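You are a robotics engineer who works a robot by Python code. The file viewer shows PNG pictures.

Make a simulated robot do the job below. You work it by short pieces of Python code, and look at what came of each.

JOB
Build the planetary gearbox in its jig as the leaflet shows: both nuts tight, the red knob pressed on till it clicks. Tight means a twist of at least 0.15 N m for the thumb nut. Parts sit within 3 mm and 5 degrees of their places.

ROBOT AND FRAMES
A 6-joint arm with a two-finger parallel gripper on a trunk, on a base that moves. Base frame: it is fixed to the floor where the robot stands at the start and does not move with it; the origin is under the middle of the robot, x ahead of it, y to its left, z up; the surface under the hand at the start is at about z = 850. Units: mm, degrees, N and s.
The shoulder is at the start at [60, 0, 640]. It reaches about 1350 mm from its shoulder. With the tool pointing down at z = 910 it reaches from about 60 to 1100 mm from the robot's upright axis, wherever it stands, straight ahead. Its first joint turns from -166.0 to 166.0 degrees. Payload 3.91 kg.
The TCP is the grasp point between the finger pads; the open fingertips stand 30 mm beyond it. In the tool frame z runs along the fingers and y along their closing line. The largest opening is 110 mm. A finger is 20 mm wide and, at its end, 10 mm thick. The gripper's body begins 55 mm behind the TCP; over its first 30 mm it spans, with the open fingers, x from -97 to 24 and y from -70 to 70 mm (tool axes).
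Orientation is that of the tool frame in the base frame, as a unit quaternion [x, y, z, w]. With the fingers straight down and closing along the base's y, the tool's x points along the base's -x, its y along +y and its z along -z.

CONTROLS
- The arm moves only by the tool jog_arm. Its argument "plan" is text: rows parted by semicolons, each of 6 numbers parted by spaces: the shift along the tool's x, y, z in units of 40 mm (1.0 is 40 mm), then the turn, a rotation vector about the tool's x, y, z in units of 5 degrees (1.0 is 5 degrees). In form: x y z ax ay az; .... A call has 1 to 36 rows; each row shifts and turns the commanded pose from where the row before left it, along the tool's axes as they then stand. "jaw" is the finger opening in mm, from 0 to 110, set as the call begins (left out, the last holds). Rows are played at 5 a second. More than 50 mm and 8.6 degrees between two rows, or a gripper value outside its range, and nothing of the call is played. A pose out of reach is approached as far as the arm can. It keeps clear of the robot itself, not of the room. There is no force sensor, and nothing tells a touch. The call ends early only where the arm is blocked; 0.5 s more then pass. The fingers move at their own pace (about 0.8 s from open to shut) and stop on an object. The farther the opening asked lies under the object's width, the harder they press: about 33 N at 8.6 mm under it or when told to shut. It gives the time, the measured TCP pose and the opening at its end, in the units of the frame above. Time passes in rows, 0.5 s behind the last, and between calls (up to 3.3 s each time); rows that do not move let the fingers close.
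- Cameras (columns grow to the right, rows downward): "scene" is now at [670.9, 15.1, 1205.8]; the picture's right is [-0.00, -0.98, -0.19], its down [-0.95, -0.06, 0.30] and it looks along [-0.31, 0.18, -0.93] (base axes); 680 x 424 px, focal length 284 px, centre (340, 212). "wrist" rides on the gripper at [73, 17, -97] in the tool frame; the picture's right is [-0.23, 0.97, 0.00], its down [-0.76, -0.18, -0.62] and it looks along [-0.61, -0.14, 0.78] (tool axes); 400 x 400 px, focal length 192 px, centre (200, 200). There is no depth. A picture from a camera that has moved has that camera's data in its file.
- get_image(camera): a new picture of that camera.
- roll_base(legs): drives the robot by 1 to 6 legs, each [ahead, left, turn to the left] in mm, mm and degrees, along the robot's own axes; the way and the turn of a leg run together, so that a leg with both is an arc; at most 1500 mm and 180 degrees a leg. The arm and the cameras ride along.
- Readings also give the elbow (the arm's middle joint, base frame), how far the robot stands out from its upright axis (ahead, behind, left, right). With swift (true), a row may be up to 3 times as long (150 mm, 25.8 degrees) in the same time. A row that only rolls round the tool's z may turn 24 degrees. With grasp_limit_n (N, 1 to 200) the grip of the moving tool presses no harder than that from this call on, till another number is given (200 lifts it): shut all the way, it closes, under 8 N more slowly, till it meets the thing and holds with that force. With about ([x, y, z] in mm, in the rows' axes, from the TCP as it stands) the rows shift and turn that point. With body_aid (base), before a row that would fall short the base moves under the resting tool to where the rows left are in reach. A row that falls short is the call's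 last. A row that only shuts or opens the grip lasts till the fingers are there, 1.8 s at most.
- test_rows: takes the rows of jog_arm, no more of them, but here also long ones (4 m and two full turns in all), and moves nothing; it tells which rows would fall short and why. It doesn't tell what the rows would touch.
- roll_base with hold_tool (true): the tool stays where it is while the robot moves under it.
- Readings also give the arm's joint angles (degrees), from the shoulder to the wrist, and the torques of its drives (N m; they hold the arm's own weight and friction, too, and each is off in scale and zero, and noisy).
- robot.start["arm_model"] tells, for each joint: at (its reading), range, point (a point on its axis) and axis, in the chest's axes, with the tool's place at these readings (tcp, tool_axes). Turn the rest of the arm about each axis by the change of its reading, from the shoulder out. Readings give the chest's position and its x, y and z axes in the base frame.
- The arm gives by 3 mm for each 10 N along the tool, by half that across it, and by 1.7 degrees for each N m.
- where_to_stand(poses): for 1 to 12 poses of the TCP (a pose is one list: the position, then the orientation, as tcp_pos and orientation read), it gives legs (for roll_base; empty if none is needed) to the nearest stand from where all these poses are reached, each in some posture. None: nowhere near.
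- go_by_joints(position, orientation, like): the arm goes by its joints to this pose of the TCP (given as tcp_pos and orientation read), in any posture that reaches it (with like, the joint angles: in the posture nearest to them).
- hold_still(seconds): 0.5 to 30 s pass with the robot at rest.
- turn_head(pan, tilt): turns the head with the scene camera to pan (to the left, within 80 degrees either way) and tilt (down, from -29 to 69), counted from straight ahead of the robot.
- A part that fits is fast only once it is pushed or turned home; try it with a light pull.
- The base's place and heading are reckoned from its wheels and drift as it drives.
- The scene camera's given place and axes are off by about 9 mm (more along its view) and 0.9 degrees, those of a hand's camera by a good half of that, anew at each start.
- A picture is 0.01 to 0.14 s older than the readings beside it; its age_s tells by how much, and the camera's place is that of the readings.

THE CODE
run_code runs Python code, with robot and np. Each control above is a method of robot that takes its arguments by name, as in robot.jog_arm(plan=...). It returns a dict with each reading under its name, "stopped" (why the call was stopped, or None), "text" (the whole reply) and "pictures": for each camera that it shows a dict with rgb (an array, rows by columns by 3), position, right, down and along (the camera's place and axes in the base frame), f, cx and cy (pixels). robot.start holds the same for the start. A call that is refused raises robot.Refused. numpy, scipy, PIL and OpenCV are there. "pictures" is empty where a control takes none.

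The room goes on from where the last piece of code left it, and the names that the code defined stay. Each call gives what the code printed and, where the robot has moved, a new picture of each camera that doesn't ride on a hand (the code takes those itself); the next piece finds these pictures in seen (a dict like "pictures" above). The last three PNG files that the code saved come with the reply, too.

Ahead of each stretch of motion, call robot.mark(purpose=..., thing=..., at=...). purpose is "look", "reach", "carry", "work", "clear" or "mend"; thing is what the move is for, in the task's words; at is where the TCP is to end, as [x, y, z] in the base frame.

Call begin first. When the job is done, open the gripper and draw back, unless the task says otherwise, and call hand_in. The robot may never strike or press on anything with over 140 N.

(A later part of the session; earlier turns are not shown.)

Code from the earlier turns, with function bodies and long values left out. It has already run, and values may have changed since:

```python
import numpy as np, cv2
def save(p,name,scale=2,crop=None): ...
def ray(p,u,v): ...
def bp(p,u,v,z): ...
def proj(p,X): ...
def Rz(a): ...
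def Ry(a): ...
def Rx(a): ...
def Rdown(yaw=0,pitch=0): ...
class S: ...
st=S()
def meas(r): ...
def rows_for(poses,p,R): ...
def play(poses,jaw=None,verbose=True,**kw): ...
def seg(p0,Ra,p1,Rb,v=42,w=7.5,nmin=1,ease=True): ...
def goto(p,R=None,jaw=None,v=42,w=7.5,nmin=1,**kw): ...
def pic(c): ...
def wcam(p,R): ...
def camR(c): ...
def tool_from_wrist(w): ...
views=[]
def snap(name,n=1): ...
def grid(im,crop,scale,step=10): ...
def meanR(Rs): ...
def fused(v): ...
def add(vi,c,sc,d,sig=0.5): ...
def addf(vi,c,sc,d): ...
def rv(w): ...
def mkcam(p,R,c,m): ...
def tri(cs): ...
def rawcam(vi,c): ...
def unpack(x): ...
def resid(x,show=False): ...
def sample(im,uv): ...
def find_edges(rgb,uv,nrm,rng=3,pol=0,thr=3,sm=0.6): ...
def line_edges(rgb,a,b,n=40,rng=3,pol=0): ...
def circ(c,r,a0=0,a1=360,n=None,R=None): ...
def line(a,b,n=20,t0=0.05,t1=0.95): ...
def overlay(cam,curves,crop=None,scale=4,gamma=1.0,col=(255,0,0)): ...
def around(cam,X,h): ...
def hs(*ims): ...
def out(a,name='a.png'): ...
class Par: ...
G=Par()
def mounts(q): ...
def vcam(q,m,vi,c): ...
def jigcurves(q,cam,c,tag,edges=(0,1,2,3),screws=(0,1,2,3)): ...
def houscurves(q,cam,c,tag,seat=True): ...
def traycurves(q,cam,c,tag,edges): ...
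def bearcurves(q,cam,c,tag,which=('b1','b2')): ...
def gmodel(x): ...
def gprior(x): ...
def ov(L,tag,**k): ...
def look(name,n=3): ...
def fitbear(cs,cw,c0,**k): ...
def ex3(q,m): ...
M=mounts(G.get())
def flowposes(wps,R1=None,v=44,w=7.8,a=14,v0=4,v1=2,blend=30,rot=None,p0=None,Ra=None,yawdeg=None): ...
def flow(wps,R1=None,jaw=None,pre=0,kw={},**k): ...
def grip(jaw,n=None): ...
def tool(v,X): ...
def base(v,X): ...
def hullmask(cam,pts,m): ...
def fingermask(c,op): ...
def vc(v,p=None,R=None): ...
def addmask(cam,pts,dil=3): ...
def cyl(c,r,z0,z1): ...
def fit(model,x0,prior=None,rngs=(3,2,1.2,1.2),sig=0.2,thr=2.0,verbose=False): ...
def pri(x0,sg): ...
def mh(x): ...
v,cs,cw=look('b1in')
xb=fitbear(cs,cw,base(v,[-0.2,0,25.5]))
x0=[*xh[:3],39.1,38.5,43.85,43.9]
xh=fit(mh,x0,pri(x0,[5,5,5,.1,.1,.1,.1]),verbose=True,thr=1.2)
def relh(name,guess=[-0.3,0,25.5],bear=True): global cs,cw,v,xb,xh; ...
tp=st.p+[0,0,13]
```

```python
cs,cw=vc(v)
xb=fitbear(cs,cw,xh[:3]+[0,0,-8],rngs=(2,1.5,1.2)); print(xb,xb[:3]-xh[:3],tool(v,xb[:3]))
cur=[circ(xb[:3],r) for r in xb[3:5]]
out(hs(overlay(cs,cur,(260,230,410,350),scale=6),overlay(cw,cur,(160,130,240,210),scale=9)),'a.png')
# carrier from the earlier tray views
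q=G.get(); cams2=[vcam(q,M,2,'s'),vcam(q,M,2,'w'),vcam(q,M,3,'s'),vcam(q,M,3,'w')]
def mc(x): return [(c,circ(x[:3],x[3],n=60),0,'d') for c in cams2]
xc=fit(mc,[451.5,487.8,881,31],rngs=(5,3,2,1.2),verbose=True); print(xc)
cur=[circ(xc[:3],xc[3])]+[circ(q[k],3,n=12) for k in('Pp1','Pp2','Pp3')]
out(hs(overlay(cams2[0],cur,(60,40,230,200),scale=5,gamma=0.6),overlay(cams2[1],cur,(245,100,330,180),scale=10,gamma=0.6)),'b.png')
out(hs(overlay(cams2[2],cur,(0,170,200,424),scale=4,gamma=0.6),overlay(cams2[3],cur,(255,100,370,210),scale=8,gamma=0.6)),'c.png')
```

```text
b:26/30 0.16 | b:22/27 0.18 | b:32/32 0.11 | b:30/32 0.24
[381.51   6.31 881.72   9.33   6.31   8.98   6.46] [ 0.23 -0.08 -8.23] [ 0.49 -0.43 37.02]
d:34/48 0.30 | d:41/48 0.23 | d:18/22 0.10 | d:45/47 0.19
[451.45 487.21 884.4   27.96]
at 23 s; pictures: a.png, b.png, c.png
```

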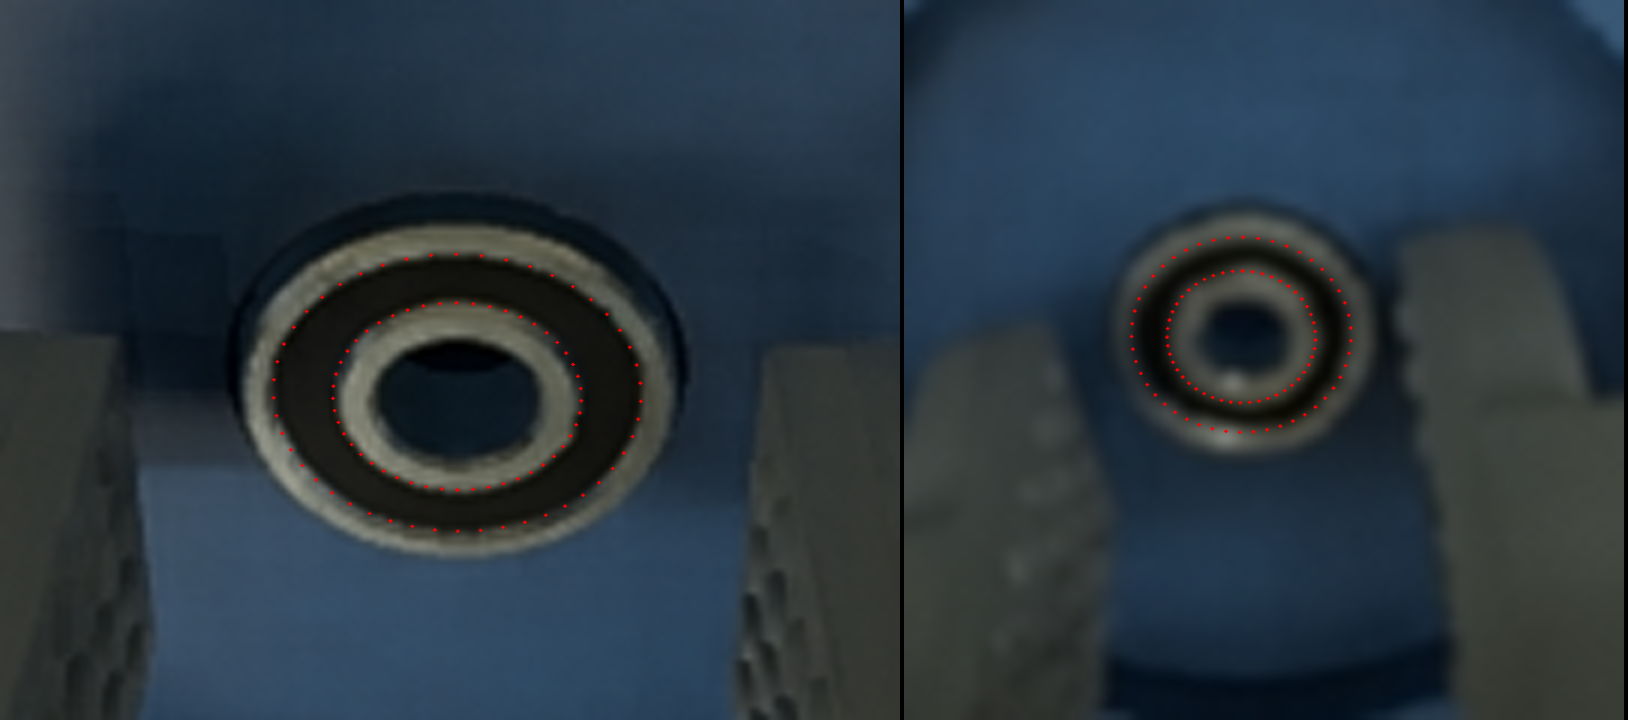

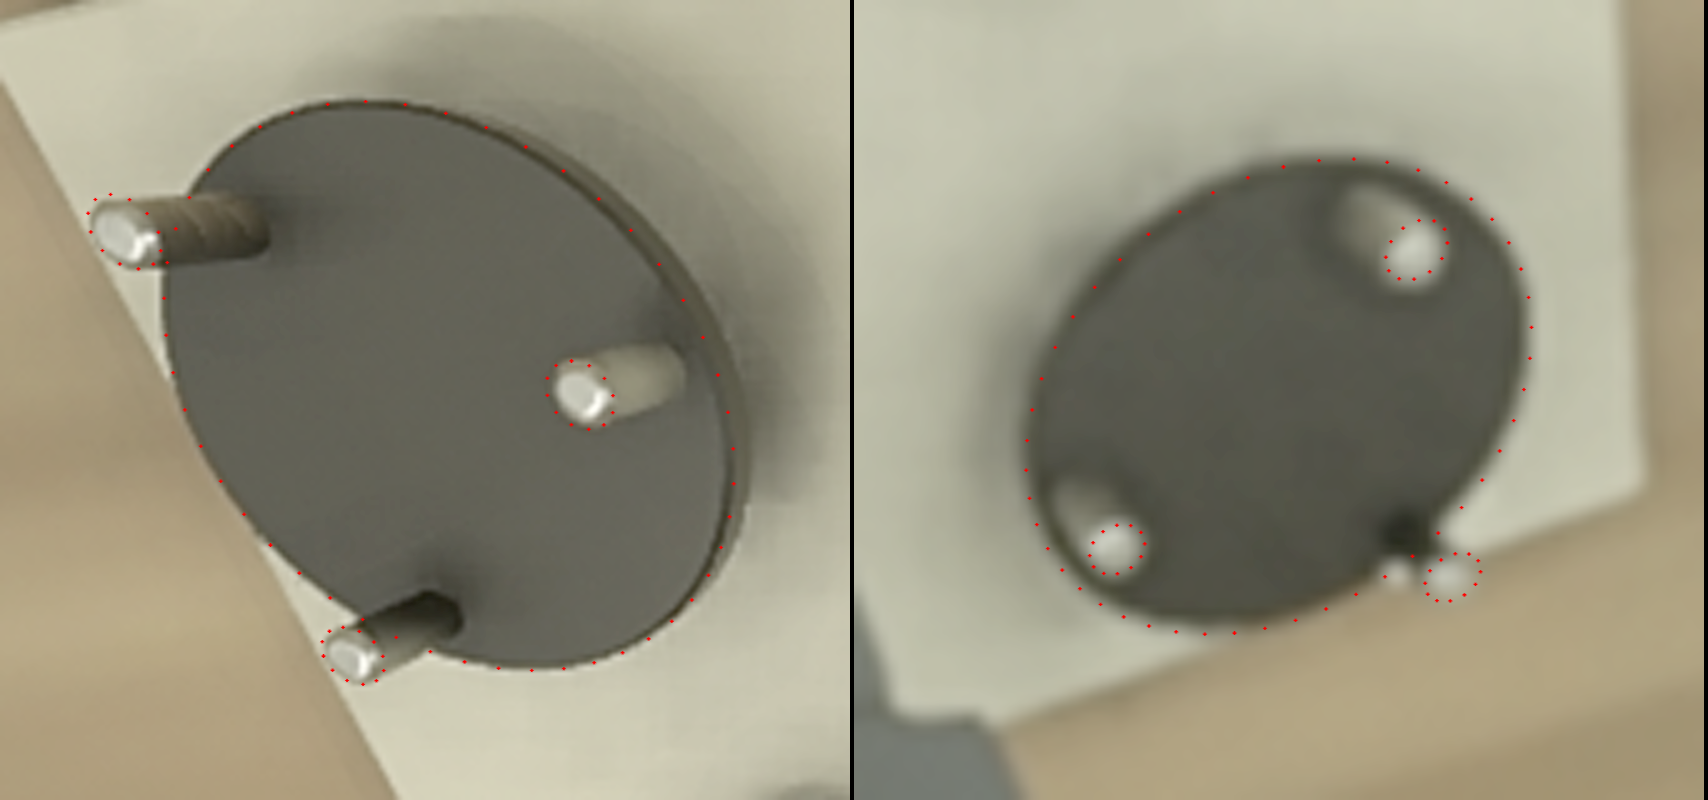

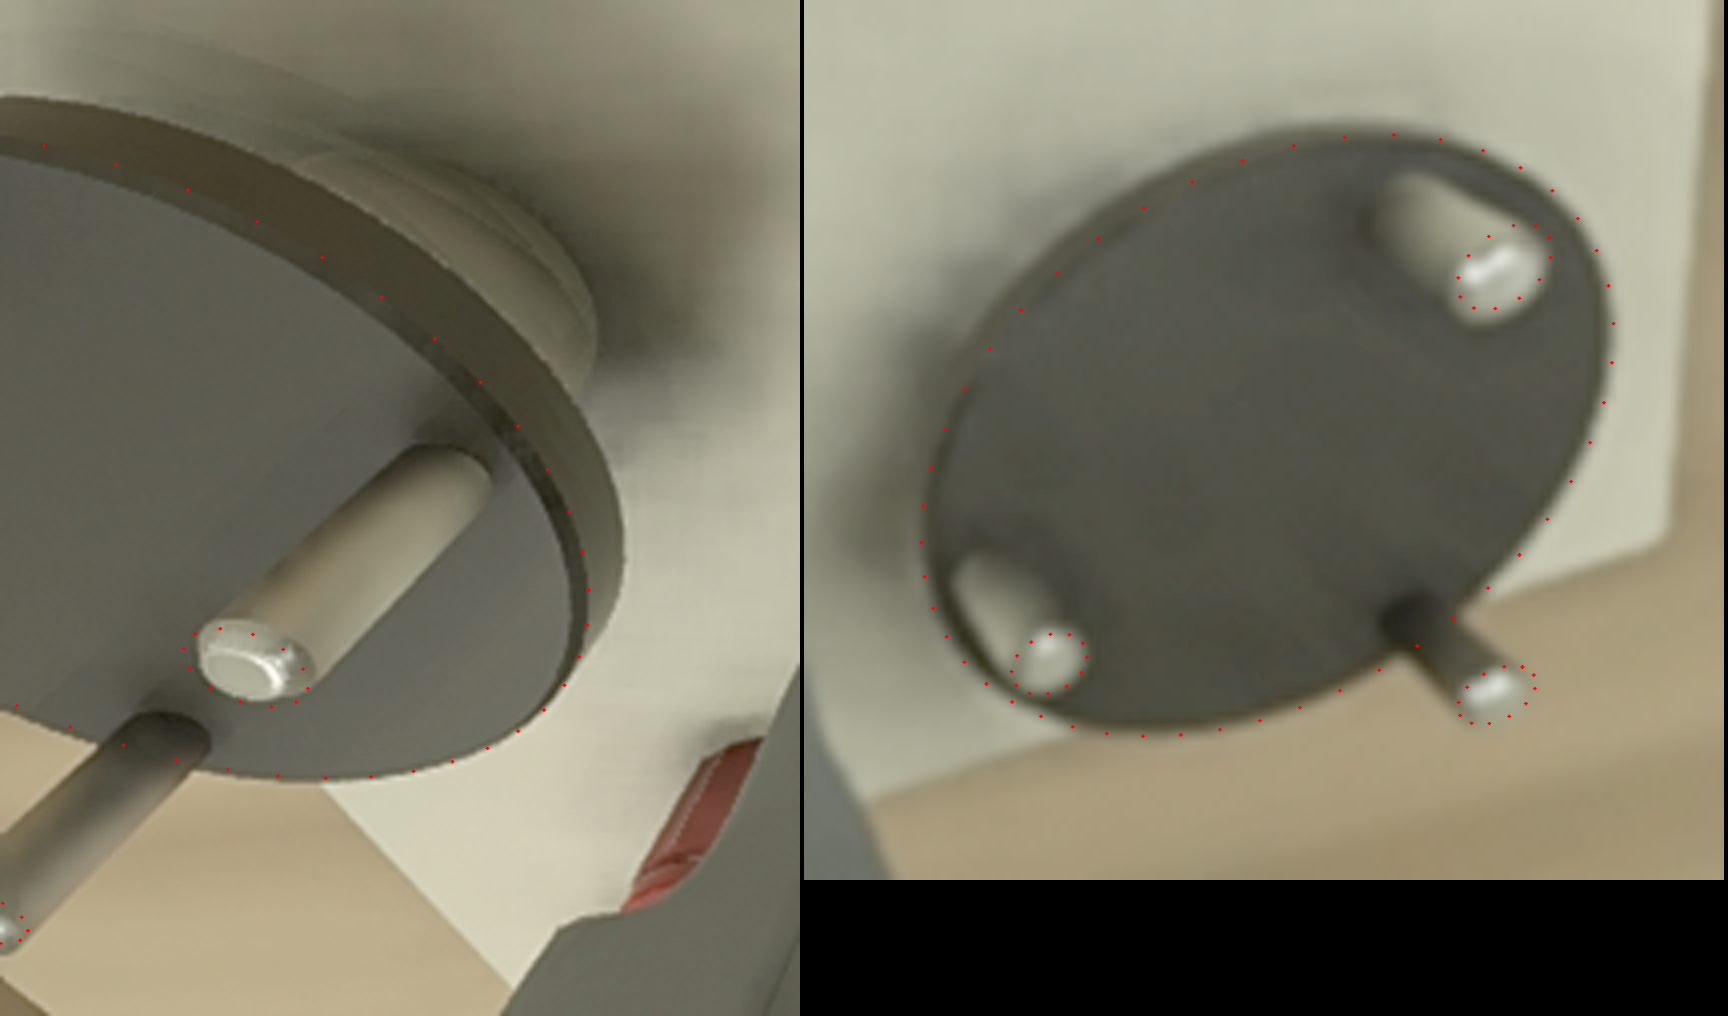

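```python
ct={c:mkcam(np.zeros(3),np.eye(3),c,M[c]) for c in 'sw'}
def onplane(cam,u,v,ax,val):
    d=ray(cam,u,v); return cam['position']+d*(val-cam['position'][ax])/d[ax]
op=views[3]['open']/2
for u,v_ in [(711,482),(760,466),(790,490),(812,566),(855,567),(885,655),(968,848)]:
    print('w',onplane(ct['w'],80+u/5,60+v_/5,0,10)-[0,op,0])
for u,v_ in [(657,716),(600,714),(560,735),(465,930),(430,985),(390,998),(352,1003),(315,1058)]:
    print('s',onplane(ct['s'],u/2.5,v_/2.5,0,-10)-[0,op,0])
# carrier model: disc top + pins
def carcurves(cams,x,R=None,side=True):
    c0=x[:3]; R=Rz(x[3]) if R is None else R; L=[]
    for cam in cams:
        L.append((cam,circ(c0,CAR['r'],n=72,R=R),0,'disc'))
        for k in range(3):
            b=c0+R@Rz(120*k)@[CAR['rp'],0,0]; d=b-cam['position']; n=np.cross(R[:,2],d); n/=np.linalg.norm(n)
            for s in(1,-1): L.append((cam,line(b+s*n*CAR['pr']+R[:,2]*3,b+s*n*CAR['pr']+R[:,2]*12,8),0,'pin%d'%k))
    return L
CAR=dict(r=28,rp=22.7,pr=2.9)
def mc(x):
    CAR.update(r=x[4],rp=x[5],pr=x[6]); return carcurves(cams2,x)
xc=fit(mc,[451.45,487.4,884.4,40.2,28,22.7,2.9],rngs=(2,1.5,1.2),verbose=True); mc(xc); print(xc)
```

```text
w [10.    1.4  27.47]
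w [10.    8.31 29.02]
w [10.   11.05 20.44]
w [10.   10.54  1.47]
w [10.   14.97 -0.51]
w [ 10.    14.41 -17.11]
w [ 10.    14.77 -42.7 ]
s [-10.     0.87  29.51]
s [-10.     6.99  29.71]
s [-10.    10.06  26.53]
s [-10.     9.54   5.73]
s [-10.    10.02   1.64]
s [-10.    12.34   0.72]
s [-10.    14.78   0.35]
s [-10.    15.02  -3.07]
disc:58/61 0.17 | pin0:8/8 0.11 | pin0:7/7 0.17 | pin1:6/7 0.36 | pin1:8/8 0.11 | pin2:8/8 0.19 | pin2:6/7 0.32 | disc:48/58 0.31 | pin0:8/8 0.38 | pin0:6/8 0.40 | pin1:8/8 0.29 | pin1:4/8 0.50 | pin2:3/8 0.66 | pin2:8/8 0.12 | disc:24/27 0.24 | pin0:0/0 -1.00 | pin0:0/0 -1.00 | pin1:8/8 0.07 | pin1:6/6 0.02 | pin2:8/8 0.10 | pin2:3/8 0.54 | disc:54/56 0.26 | pin0:5/8 0.44 | pin0:8/8 0.30 | pin1:8/8 0.13 | pin1:0/3 0.89 | pin2:1/3 0.61 | pin2:0/8 0.63
[451.51 487.35 884.33  40.37  28.04  22.77   2.87]
at 23 s; pictures: none, as the robot has not moved
```

```python
yawc=-19.6
g=np.r_[xc[:2],0]+Rz(yawc)@[8.5,0,0]
tp=np.array([g[0]-0.8,g[1]-0.8,938.])
robot.mark(purpose='reach',thing='carrier',at=[g[0],g[1],919.6])
flow([[st.p[0],st.p[1],980],[tp[0],tp[1],975],tp],Rdown(yawc),jaw=56,blend=[35,45],rot=(40,20))
v,cs,cw=look('car')
def fitcar(x0,tilt=False,rngs=(4,2,1.2,1.2),sg=None):
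    def mk(x): return carcurves((cs,cw),x,rv([x[4],x[5],0])@Rz(x[3]))
    x0=np.r_[x0[:4],0,0] if len(x0)!=6 else np.array(x0)
    x=fit(mk,x0,pri(np.r_[x0[:4],0,0],[9,9,9,9]+[3 if tilt else .02]*2),rngs=rngs,verbose=True); fitcar.cur=[c[1] for c in mk(x) if c[0] is cs],[c[1] for c in mk(x) if c[0] is cw]
    print('carrier',x,'in tool',tool(v,x[:3])); return x
xc2=fitcar(xc[:4],True)
out(overlay(cs,fitcar.cur[0],scale=2.5,gamma=0.7),'a.png'); out(overlay(cw,fitcar.cur[1],(110,70,290,240),scale=5,gamma=0.7),'b.png')
```

```text
t 27.0 cmd [458.72 483.7  938.  ] meas [460.2 482.7 939.7] err [ 1.48 -1.    1.7 ] rot [-0.26 -0.19  0.15] open 56.0 stopped None
view 10 car
fused [459.52 483.72 939.71] -cmd [0.8  0.02 1.71] [-0.24 -0.12  0.1 ]
disc:67/69 0.08 | pin0:5/8 0.44 | pin0:8/8 0.23 | pin1:8/8 0.14 | pin1:8/8 0.15 | pin2:8/8 0.13 | pin2:7/8 0.39 | disc:57/70 0.25 | pin0:1/5 0.61 | pin0:3/4 0.17 | pin1:0/6 1.01 | pin1:6/6 0.05 | pin2:3/4 0.48 | pin2:5/5 0.28
carrier [451.03 486.7  885.1   40.47   0.07   0.11] in tool [ 9.18  0.15 54.58]
at 27 s; pictures: scene, a.png, b.png
```

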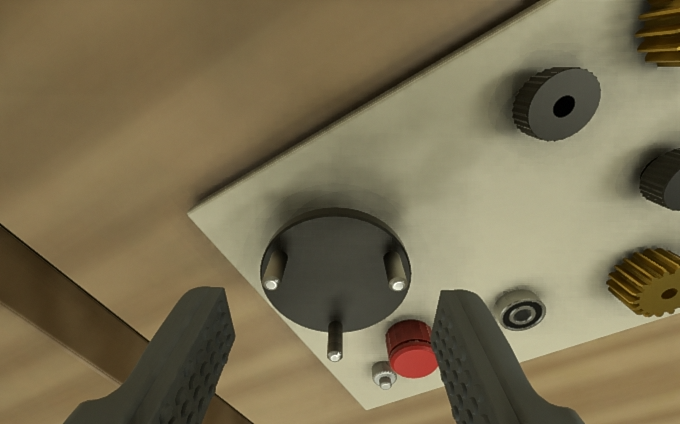

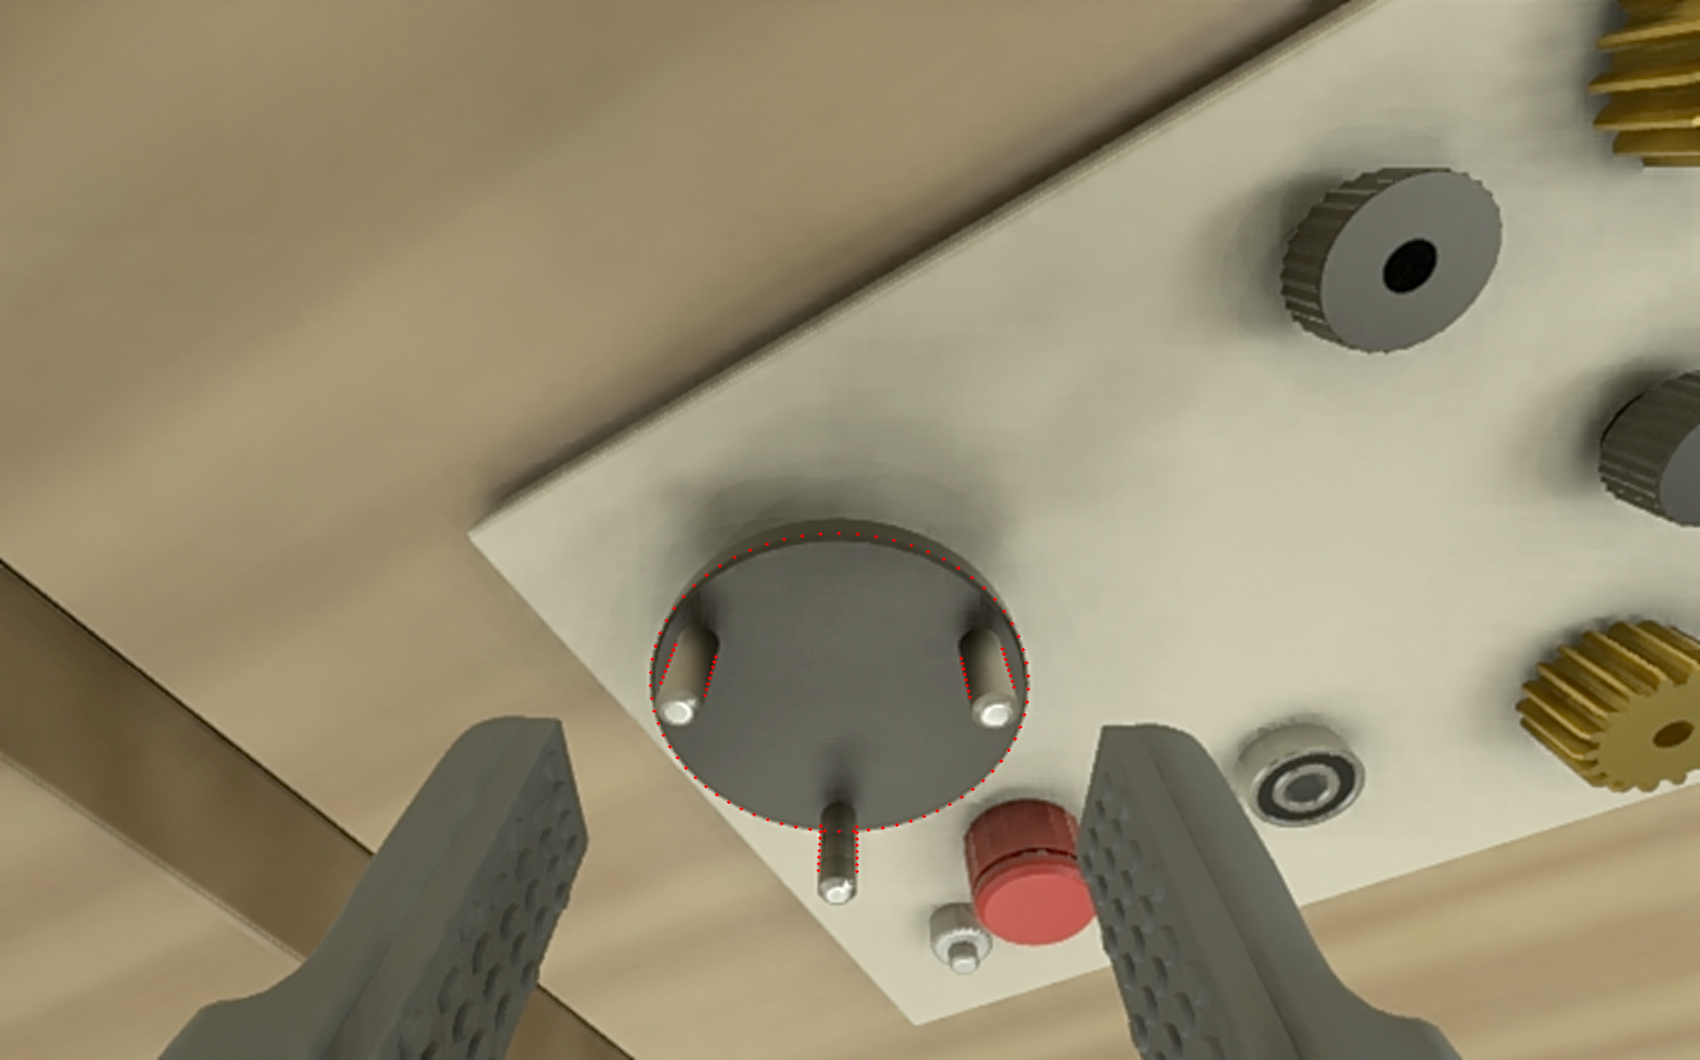

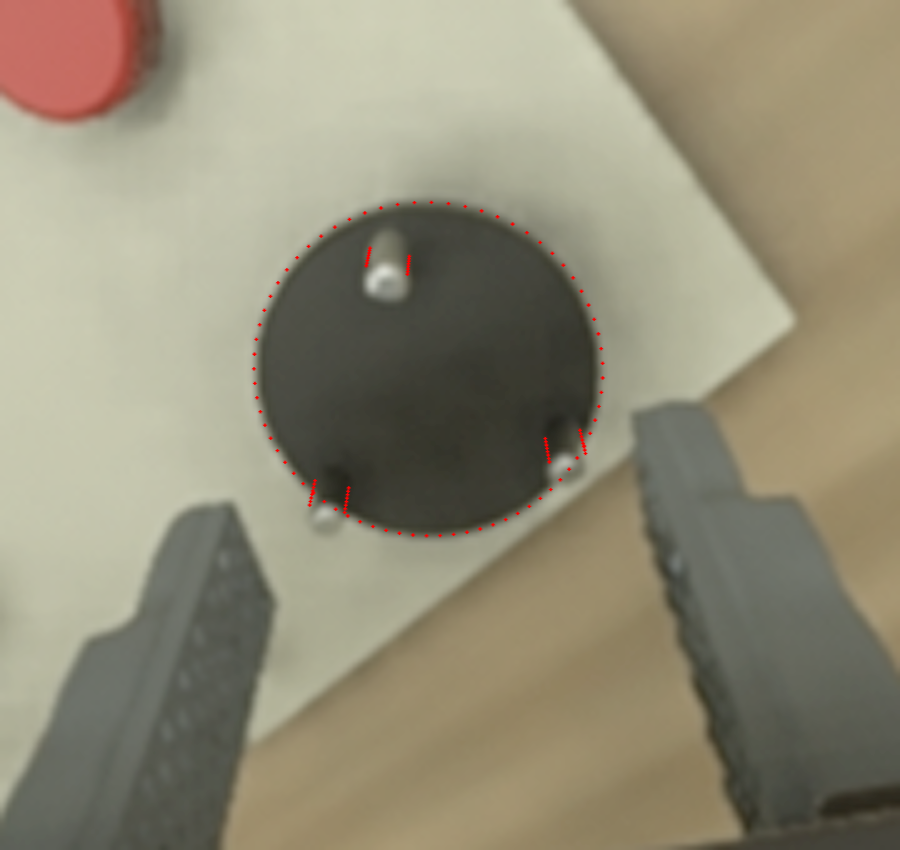

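```python
tp=st.p+st.R@[0.4,0.15,19.4]
robot.mark(purpose='reach',thing='carrier',at=tp.tolist())
flow([tp],v=10,a=6)
grip(0,22)
v,cs,cw=look('carheld')
xc3=fitcar(xc2[:4],True)
out(hs(overlay(cs,fitcar.cur[0],(180,200,500,424),scale=3.5,gamma=0.7),overlay(cw,fitcar.cur[1],(130,100,270,220),scale=5,gamma=0.7)),'a.png')
```

```text
t 28.0 cmd [458.39 483.98 918.6 ] meas [460.  483.2 920.3] err [ 1.61 -0.78  1.7 ] rot [-0.38 -0.17  0.15] open 56.0 stopped None
t 28.9 cmd [458.39 483.98 918.6 ] meas [459.6 484.1 920.4] err [1.21 0.12 1.8 ] rot [-0.11  0.02  0.26] open 43.9 stopped None
view 11 carheld
fused [459.07 484.26 920.73] -cmd [0.68 0.28 2.13] [-0.14  0.01  0.18]
disc:35/36 0.13 | pin0:0/8 0.84 | pin0:0/0 -1.00 | pin1:8/8 0.14 | pin1:8/8 0.12 | pin2:0/0 -1.00 | pin2:8/8 0.24 | disc:40/53 0.23 | pin0:0/0 -1.00 | pin0:0/3 1.03 | pin1:5/8 0.39 | pin1:7/7 0.07 | pin2:2/2 0.13 | pin2:0/0 -1.00
carrier [450.89 487.68 885.12  40.32  -0.16   0.47] in tool [ 8.87  0.59 35.6 ]
at 29 s; pictures: scene, a.png
```

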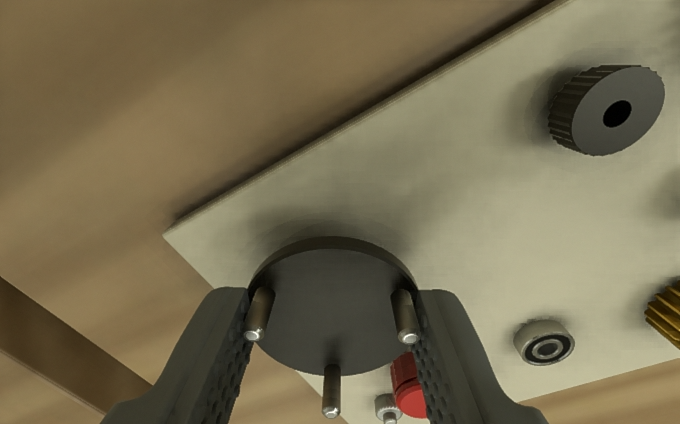

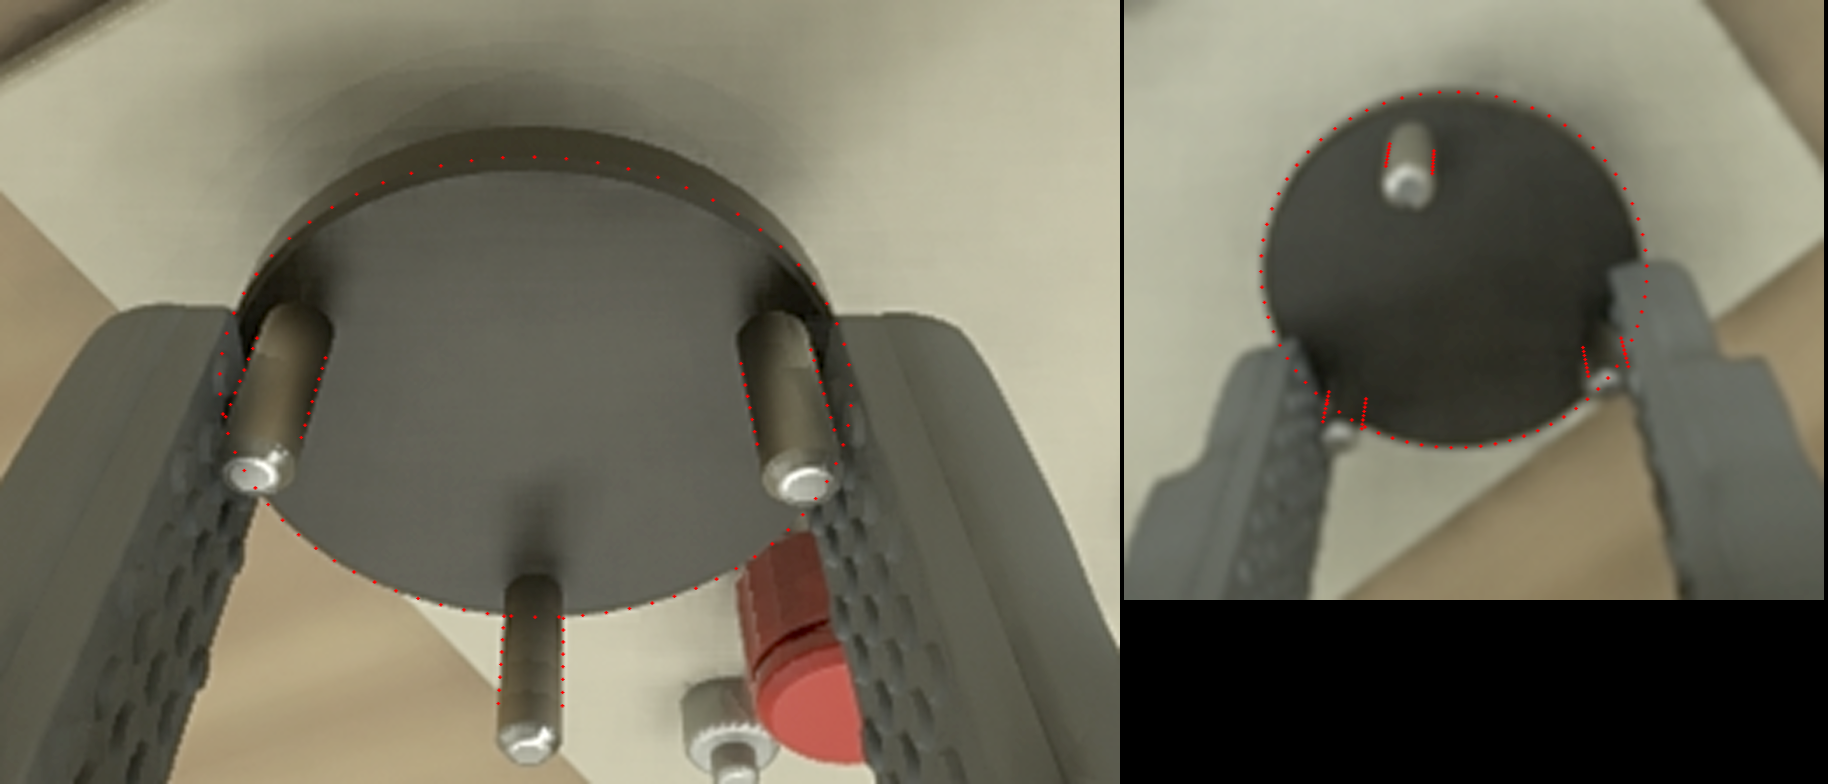

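```python
off=st.R@[8.87,0.4,0]
tp=np.array([381.5-off[0],6.7-off[1],954.])
robot.mark(purpose='carry',thing='carrier',at=[tp[0],tp[1],921])
flow([[st.p[0],st.p[1],1000],[tp[0],tp[1],1005],tp],blend=[40,35],a=10,v0=3)
v,cs,cw=look('carover')
xc4=fitcar(np.r_[base(v,[8.87,0.5,35.6]),40.3],True)
def fithous(guess,masks=[]):
    global xh
    for c in(cs,cw):
        for m_ in masks: addmask(c,m_)
    x0=[*guess[:3],39.15,38.45,43.9,43.9]
    xh=fit(mh,x0,pri(x0,[5,5,5,.1,.1,.1,.1]),verbose=True,thr=1.2); print('housing',xh[:3],'in tool',tool(v,xh[:3])); return xh
fithous([381.1,6.4,889.5],[cyl(xc4,28.3,xc4[2]+15,xc4[2]-5)])
print(xc4[:3]-xh[:3])
cur=[circ(xh[:3],r,n=90) for r in(39.15,43.9)]
out(overlay(cs,fitcar.cur[0]+cur,scale=2.5,gamma=0.7),'a.png'); out(overlay(cw,fitcar.cur[1]+cur,(110,70,290,240),scale=5,gamma=0.7),'b.png')
```

```text
t 33.5 cmd [389.72   3.35 954.  ] meas [388.7   2.7 954.6] err [-1.02 -0.65  0.6 ] rot [-0.02 -0.11  0.02] open 0.9 stopped None
view 12 carover
fused [389.3    3.15 955.31] -cmd [-0.42 -0.2   1.31] [ 0.03 -0.06  0.06]
disc:9/14 0.24 | pin0:1/2 0.56 | pin0:1/2 0.30 | pin1:0/0 -1.00 | pin1:0/0 -1.00 | pin2:0/0 -1.00 | pin2:1/2 0.53 | disc:4/8 0.57 | pin0:0/1 0.97 | pin0:0/0 -1.00 | pin1:6/8 0.25 | pin1:0/0 -1.00 | pin2:0/0 -1.00 | pin2:0/0 -1.00
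carrier [382.59   5.7  920.68  42.86   0.52  -0.35] in tool [ 7.21  0.12 34.62]
hi:35/44 0.20 | hi:47/53 0.17 | ho:35/44 0.20 | ho:46/54 0.24
housing [381.23   7.01 889.63] in tool [ 8.95  0.88 65.67]
[ 1.35 -1.31 31.05]
at 33 s; pictures: scene, a.png, b.png
```

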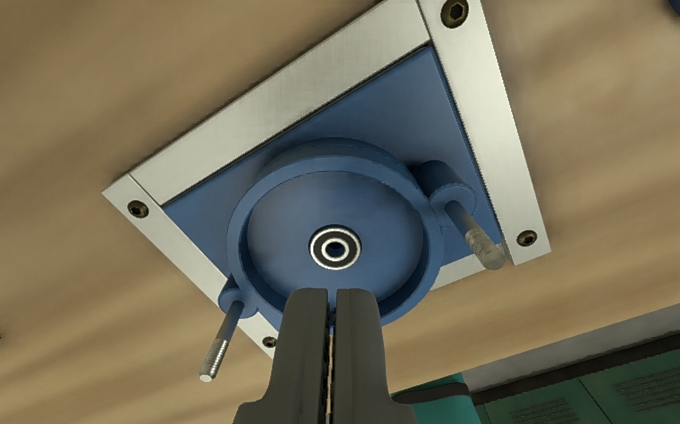

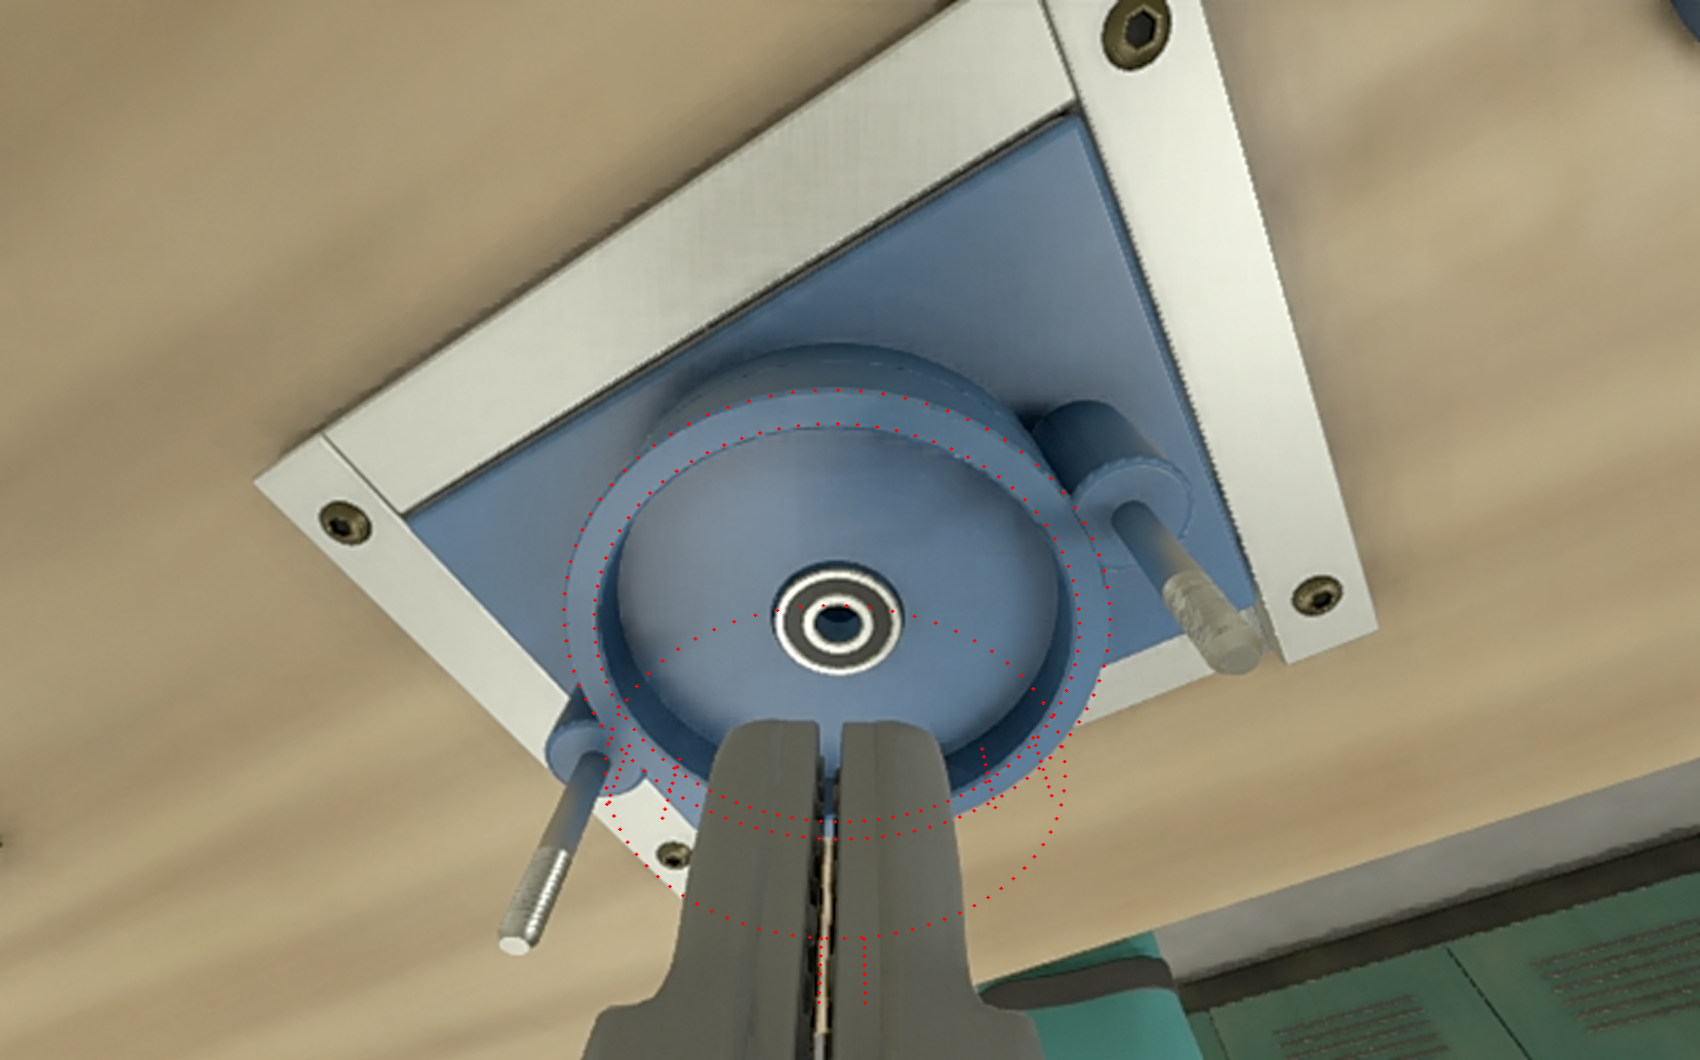

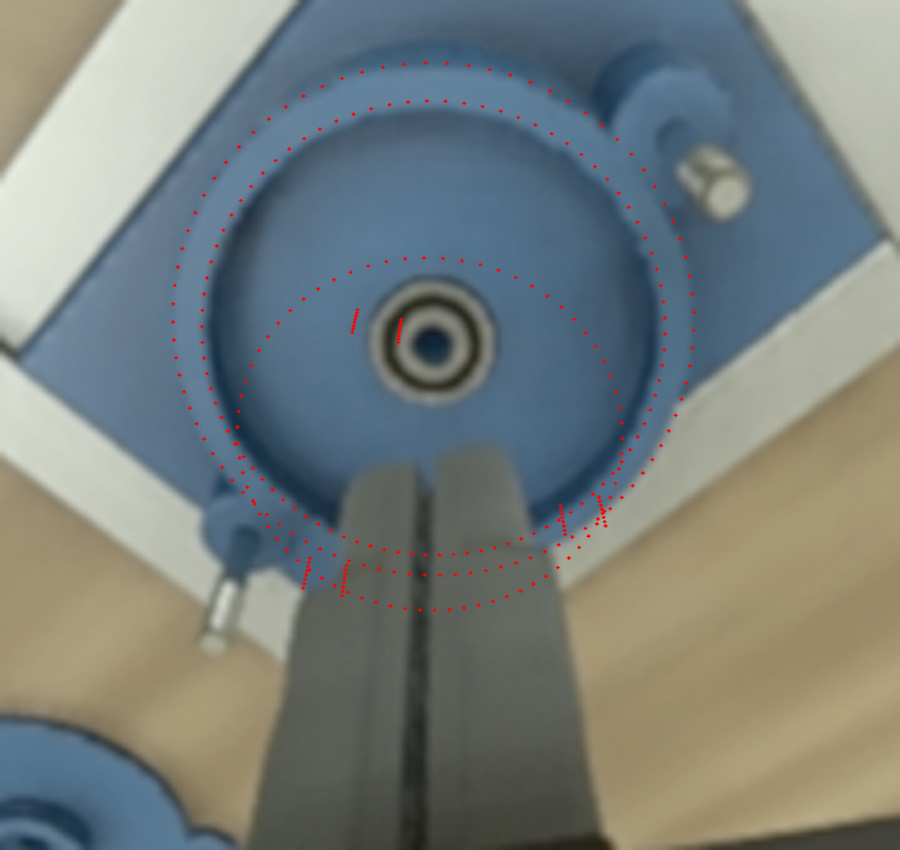

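```python
out(overlay(cw,[],scale=3.5,gamma=0.8),'a.png'); out(overlay(cs,[],(0,250,150,424),scale=5),'b.png')
print(st.last['text']); print(proj(cw,[451,487,885]),proj(cs,[451,487,885]))
```

```text
clock: 33.5
tcp_pos: [388.7, 2.7, 954.6]
orientation: [0.17, 0.985, 0.0, 0.001]
opening: 0.9
joint angles: [-0.6, -26.2, 0.0, 124.3, 0.0, 81.8, 20.2]
joint torques: [-2.62, 1.34, -0.36, -21.38, 0.26, -0.19, -0.14]
elbow: [-161.5, -2.4, 1193.9]
joints allow a turn about the tool's z of: [150.0, -190.0]
robot x, y, heading: [2.9, -2.5, 0.1]
stands out: [504.0, 305.0, 305.0, 305.0]
chest position: [60.4, 0.2, 640.0]
chest axes: [[1.0, 0.0, -0.0008], [0.0, 1.0, 0.0], [0.0008, 0.0, 1.0]]
head pan, tilt: [0.1, 27.9]
[2138.63 -739.31] [-474.01  377.6 ]
at 33 s; pictures: a.png, b.png
```

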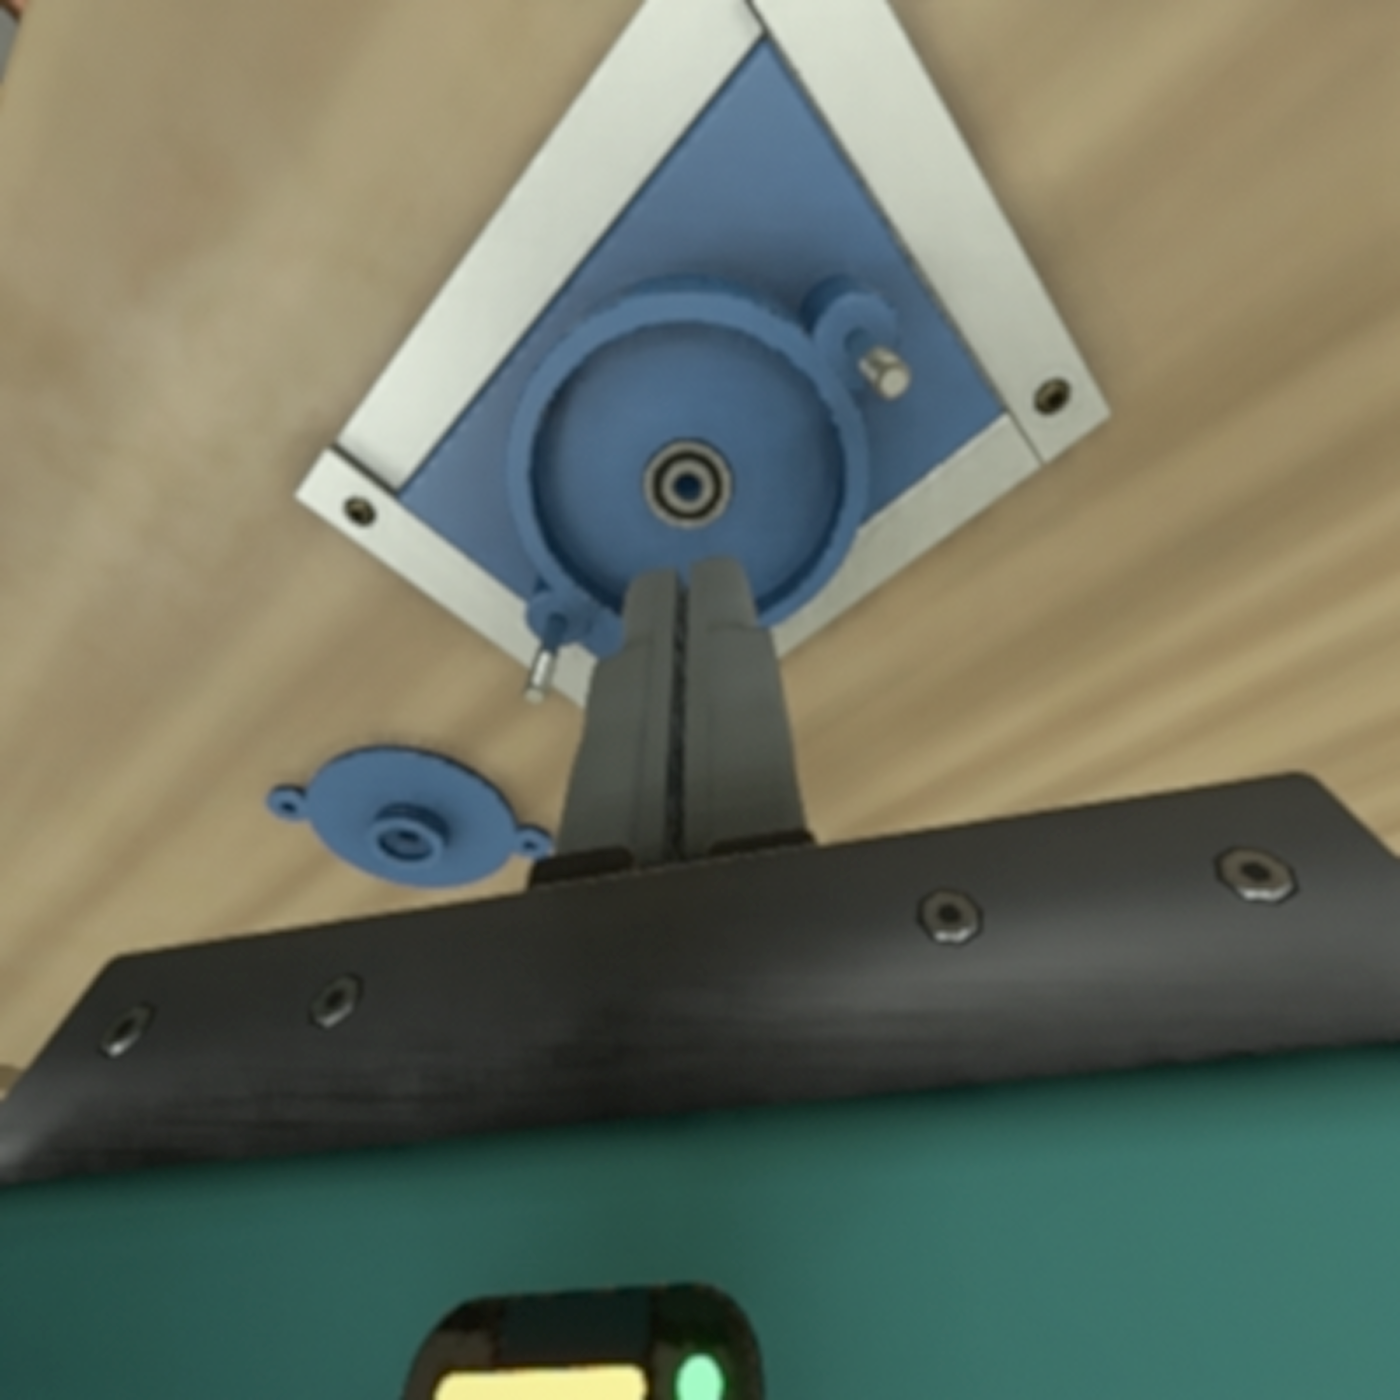

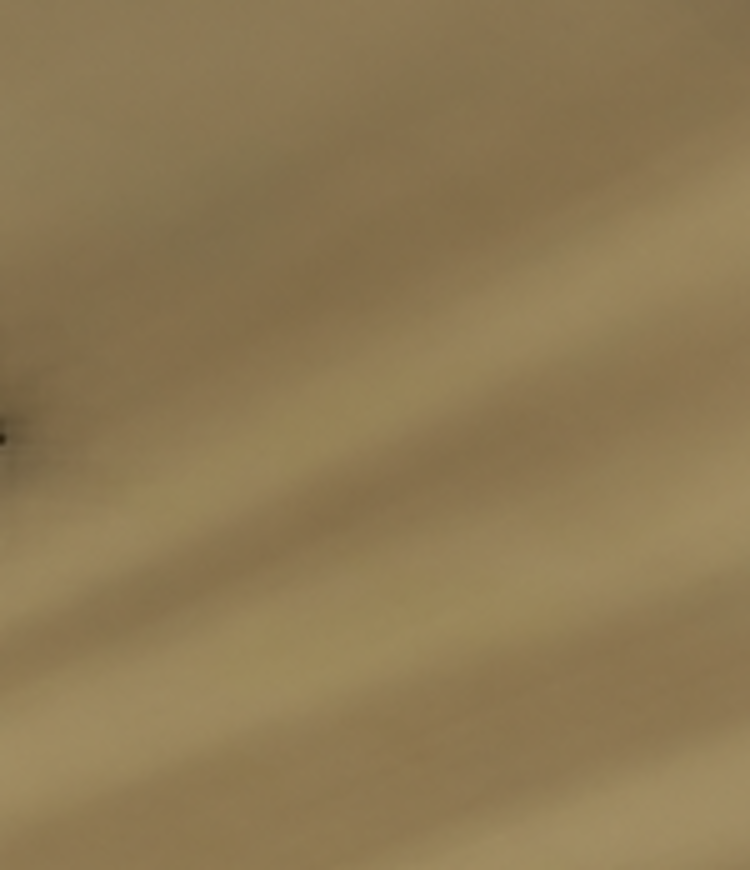

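```python
print(bp(cs,0,338,852))
tp=np.array([440,430,1030.])
robot.mark(purpose='mend',thing='carrier',at=tp.tolist())
flow([[st.p[0],st.p[1]+10,1020],tp],jaw=70,blend=[45])
v,cs,cw=look('search')
out(overlay(cs,[],scale=2.5,gamma=0.8),'a.png'); out(overlay(cw,[],(0,0,400,280),scale=3.5,gamma=0.8),'b.png')
```

```text
[367.36 257.56 852.  ]
t 37.4 cmd [ 440.  430. 1030.] meas [ 439.8  429.4 1031.5] err [-0.2 -0.6  1.5] rot [-0.11  0.02  0.02] open 70.0 stopped None
view 13 search
fused [ 439.89  429.27 1031.35] -cmd [-0.11 -0.73  1.35] [-0.08  0.05  0.08]
at 37 s; pictures: scene, a.png, b.png
```

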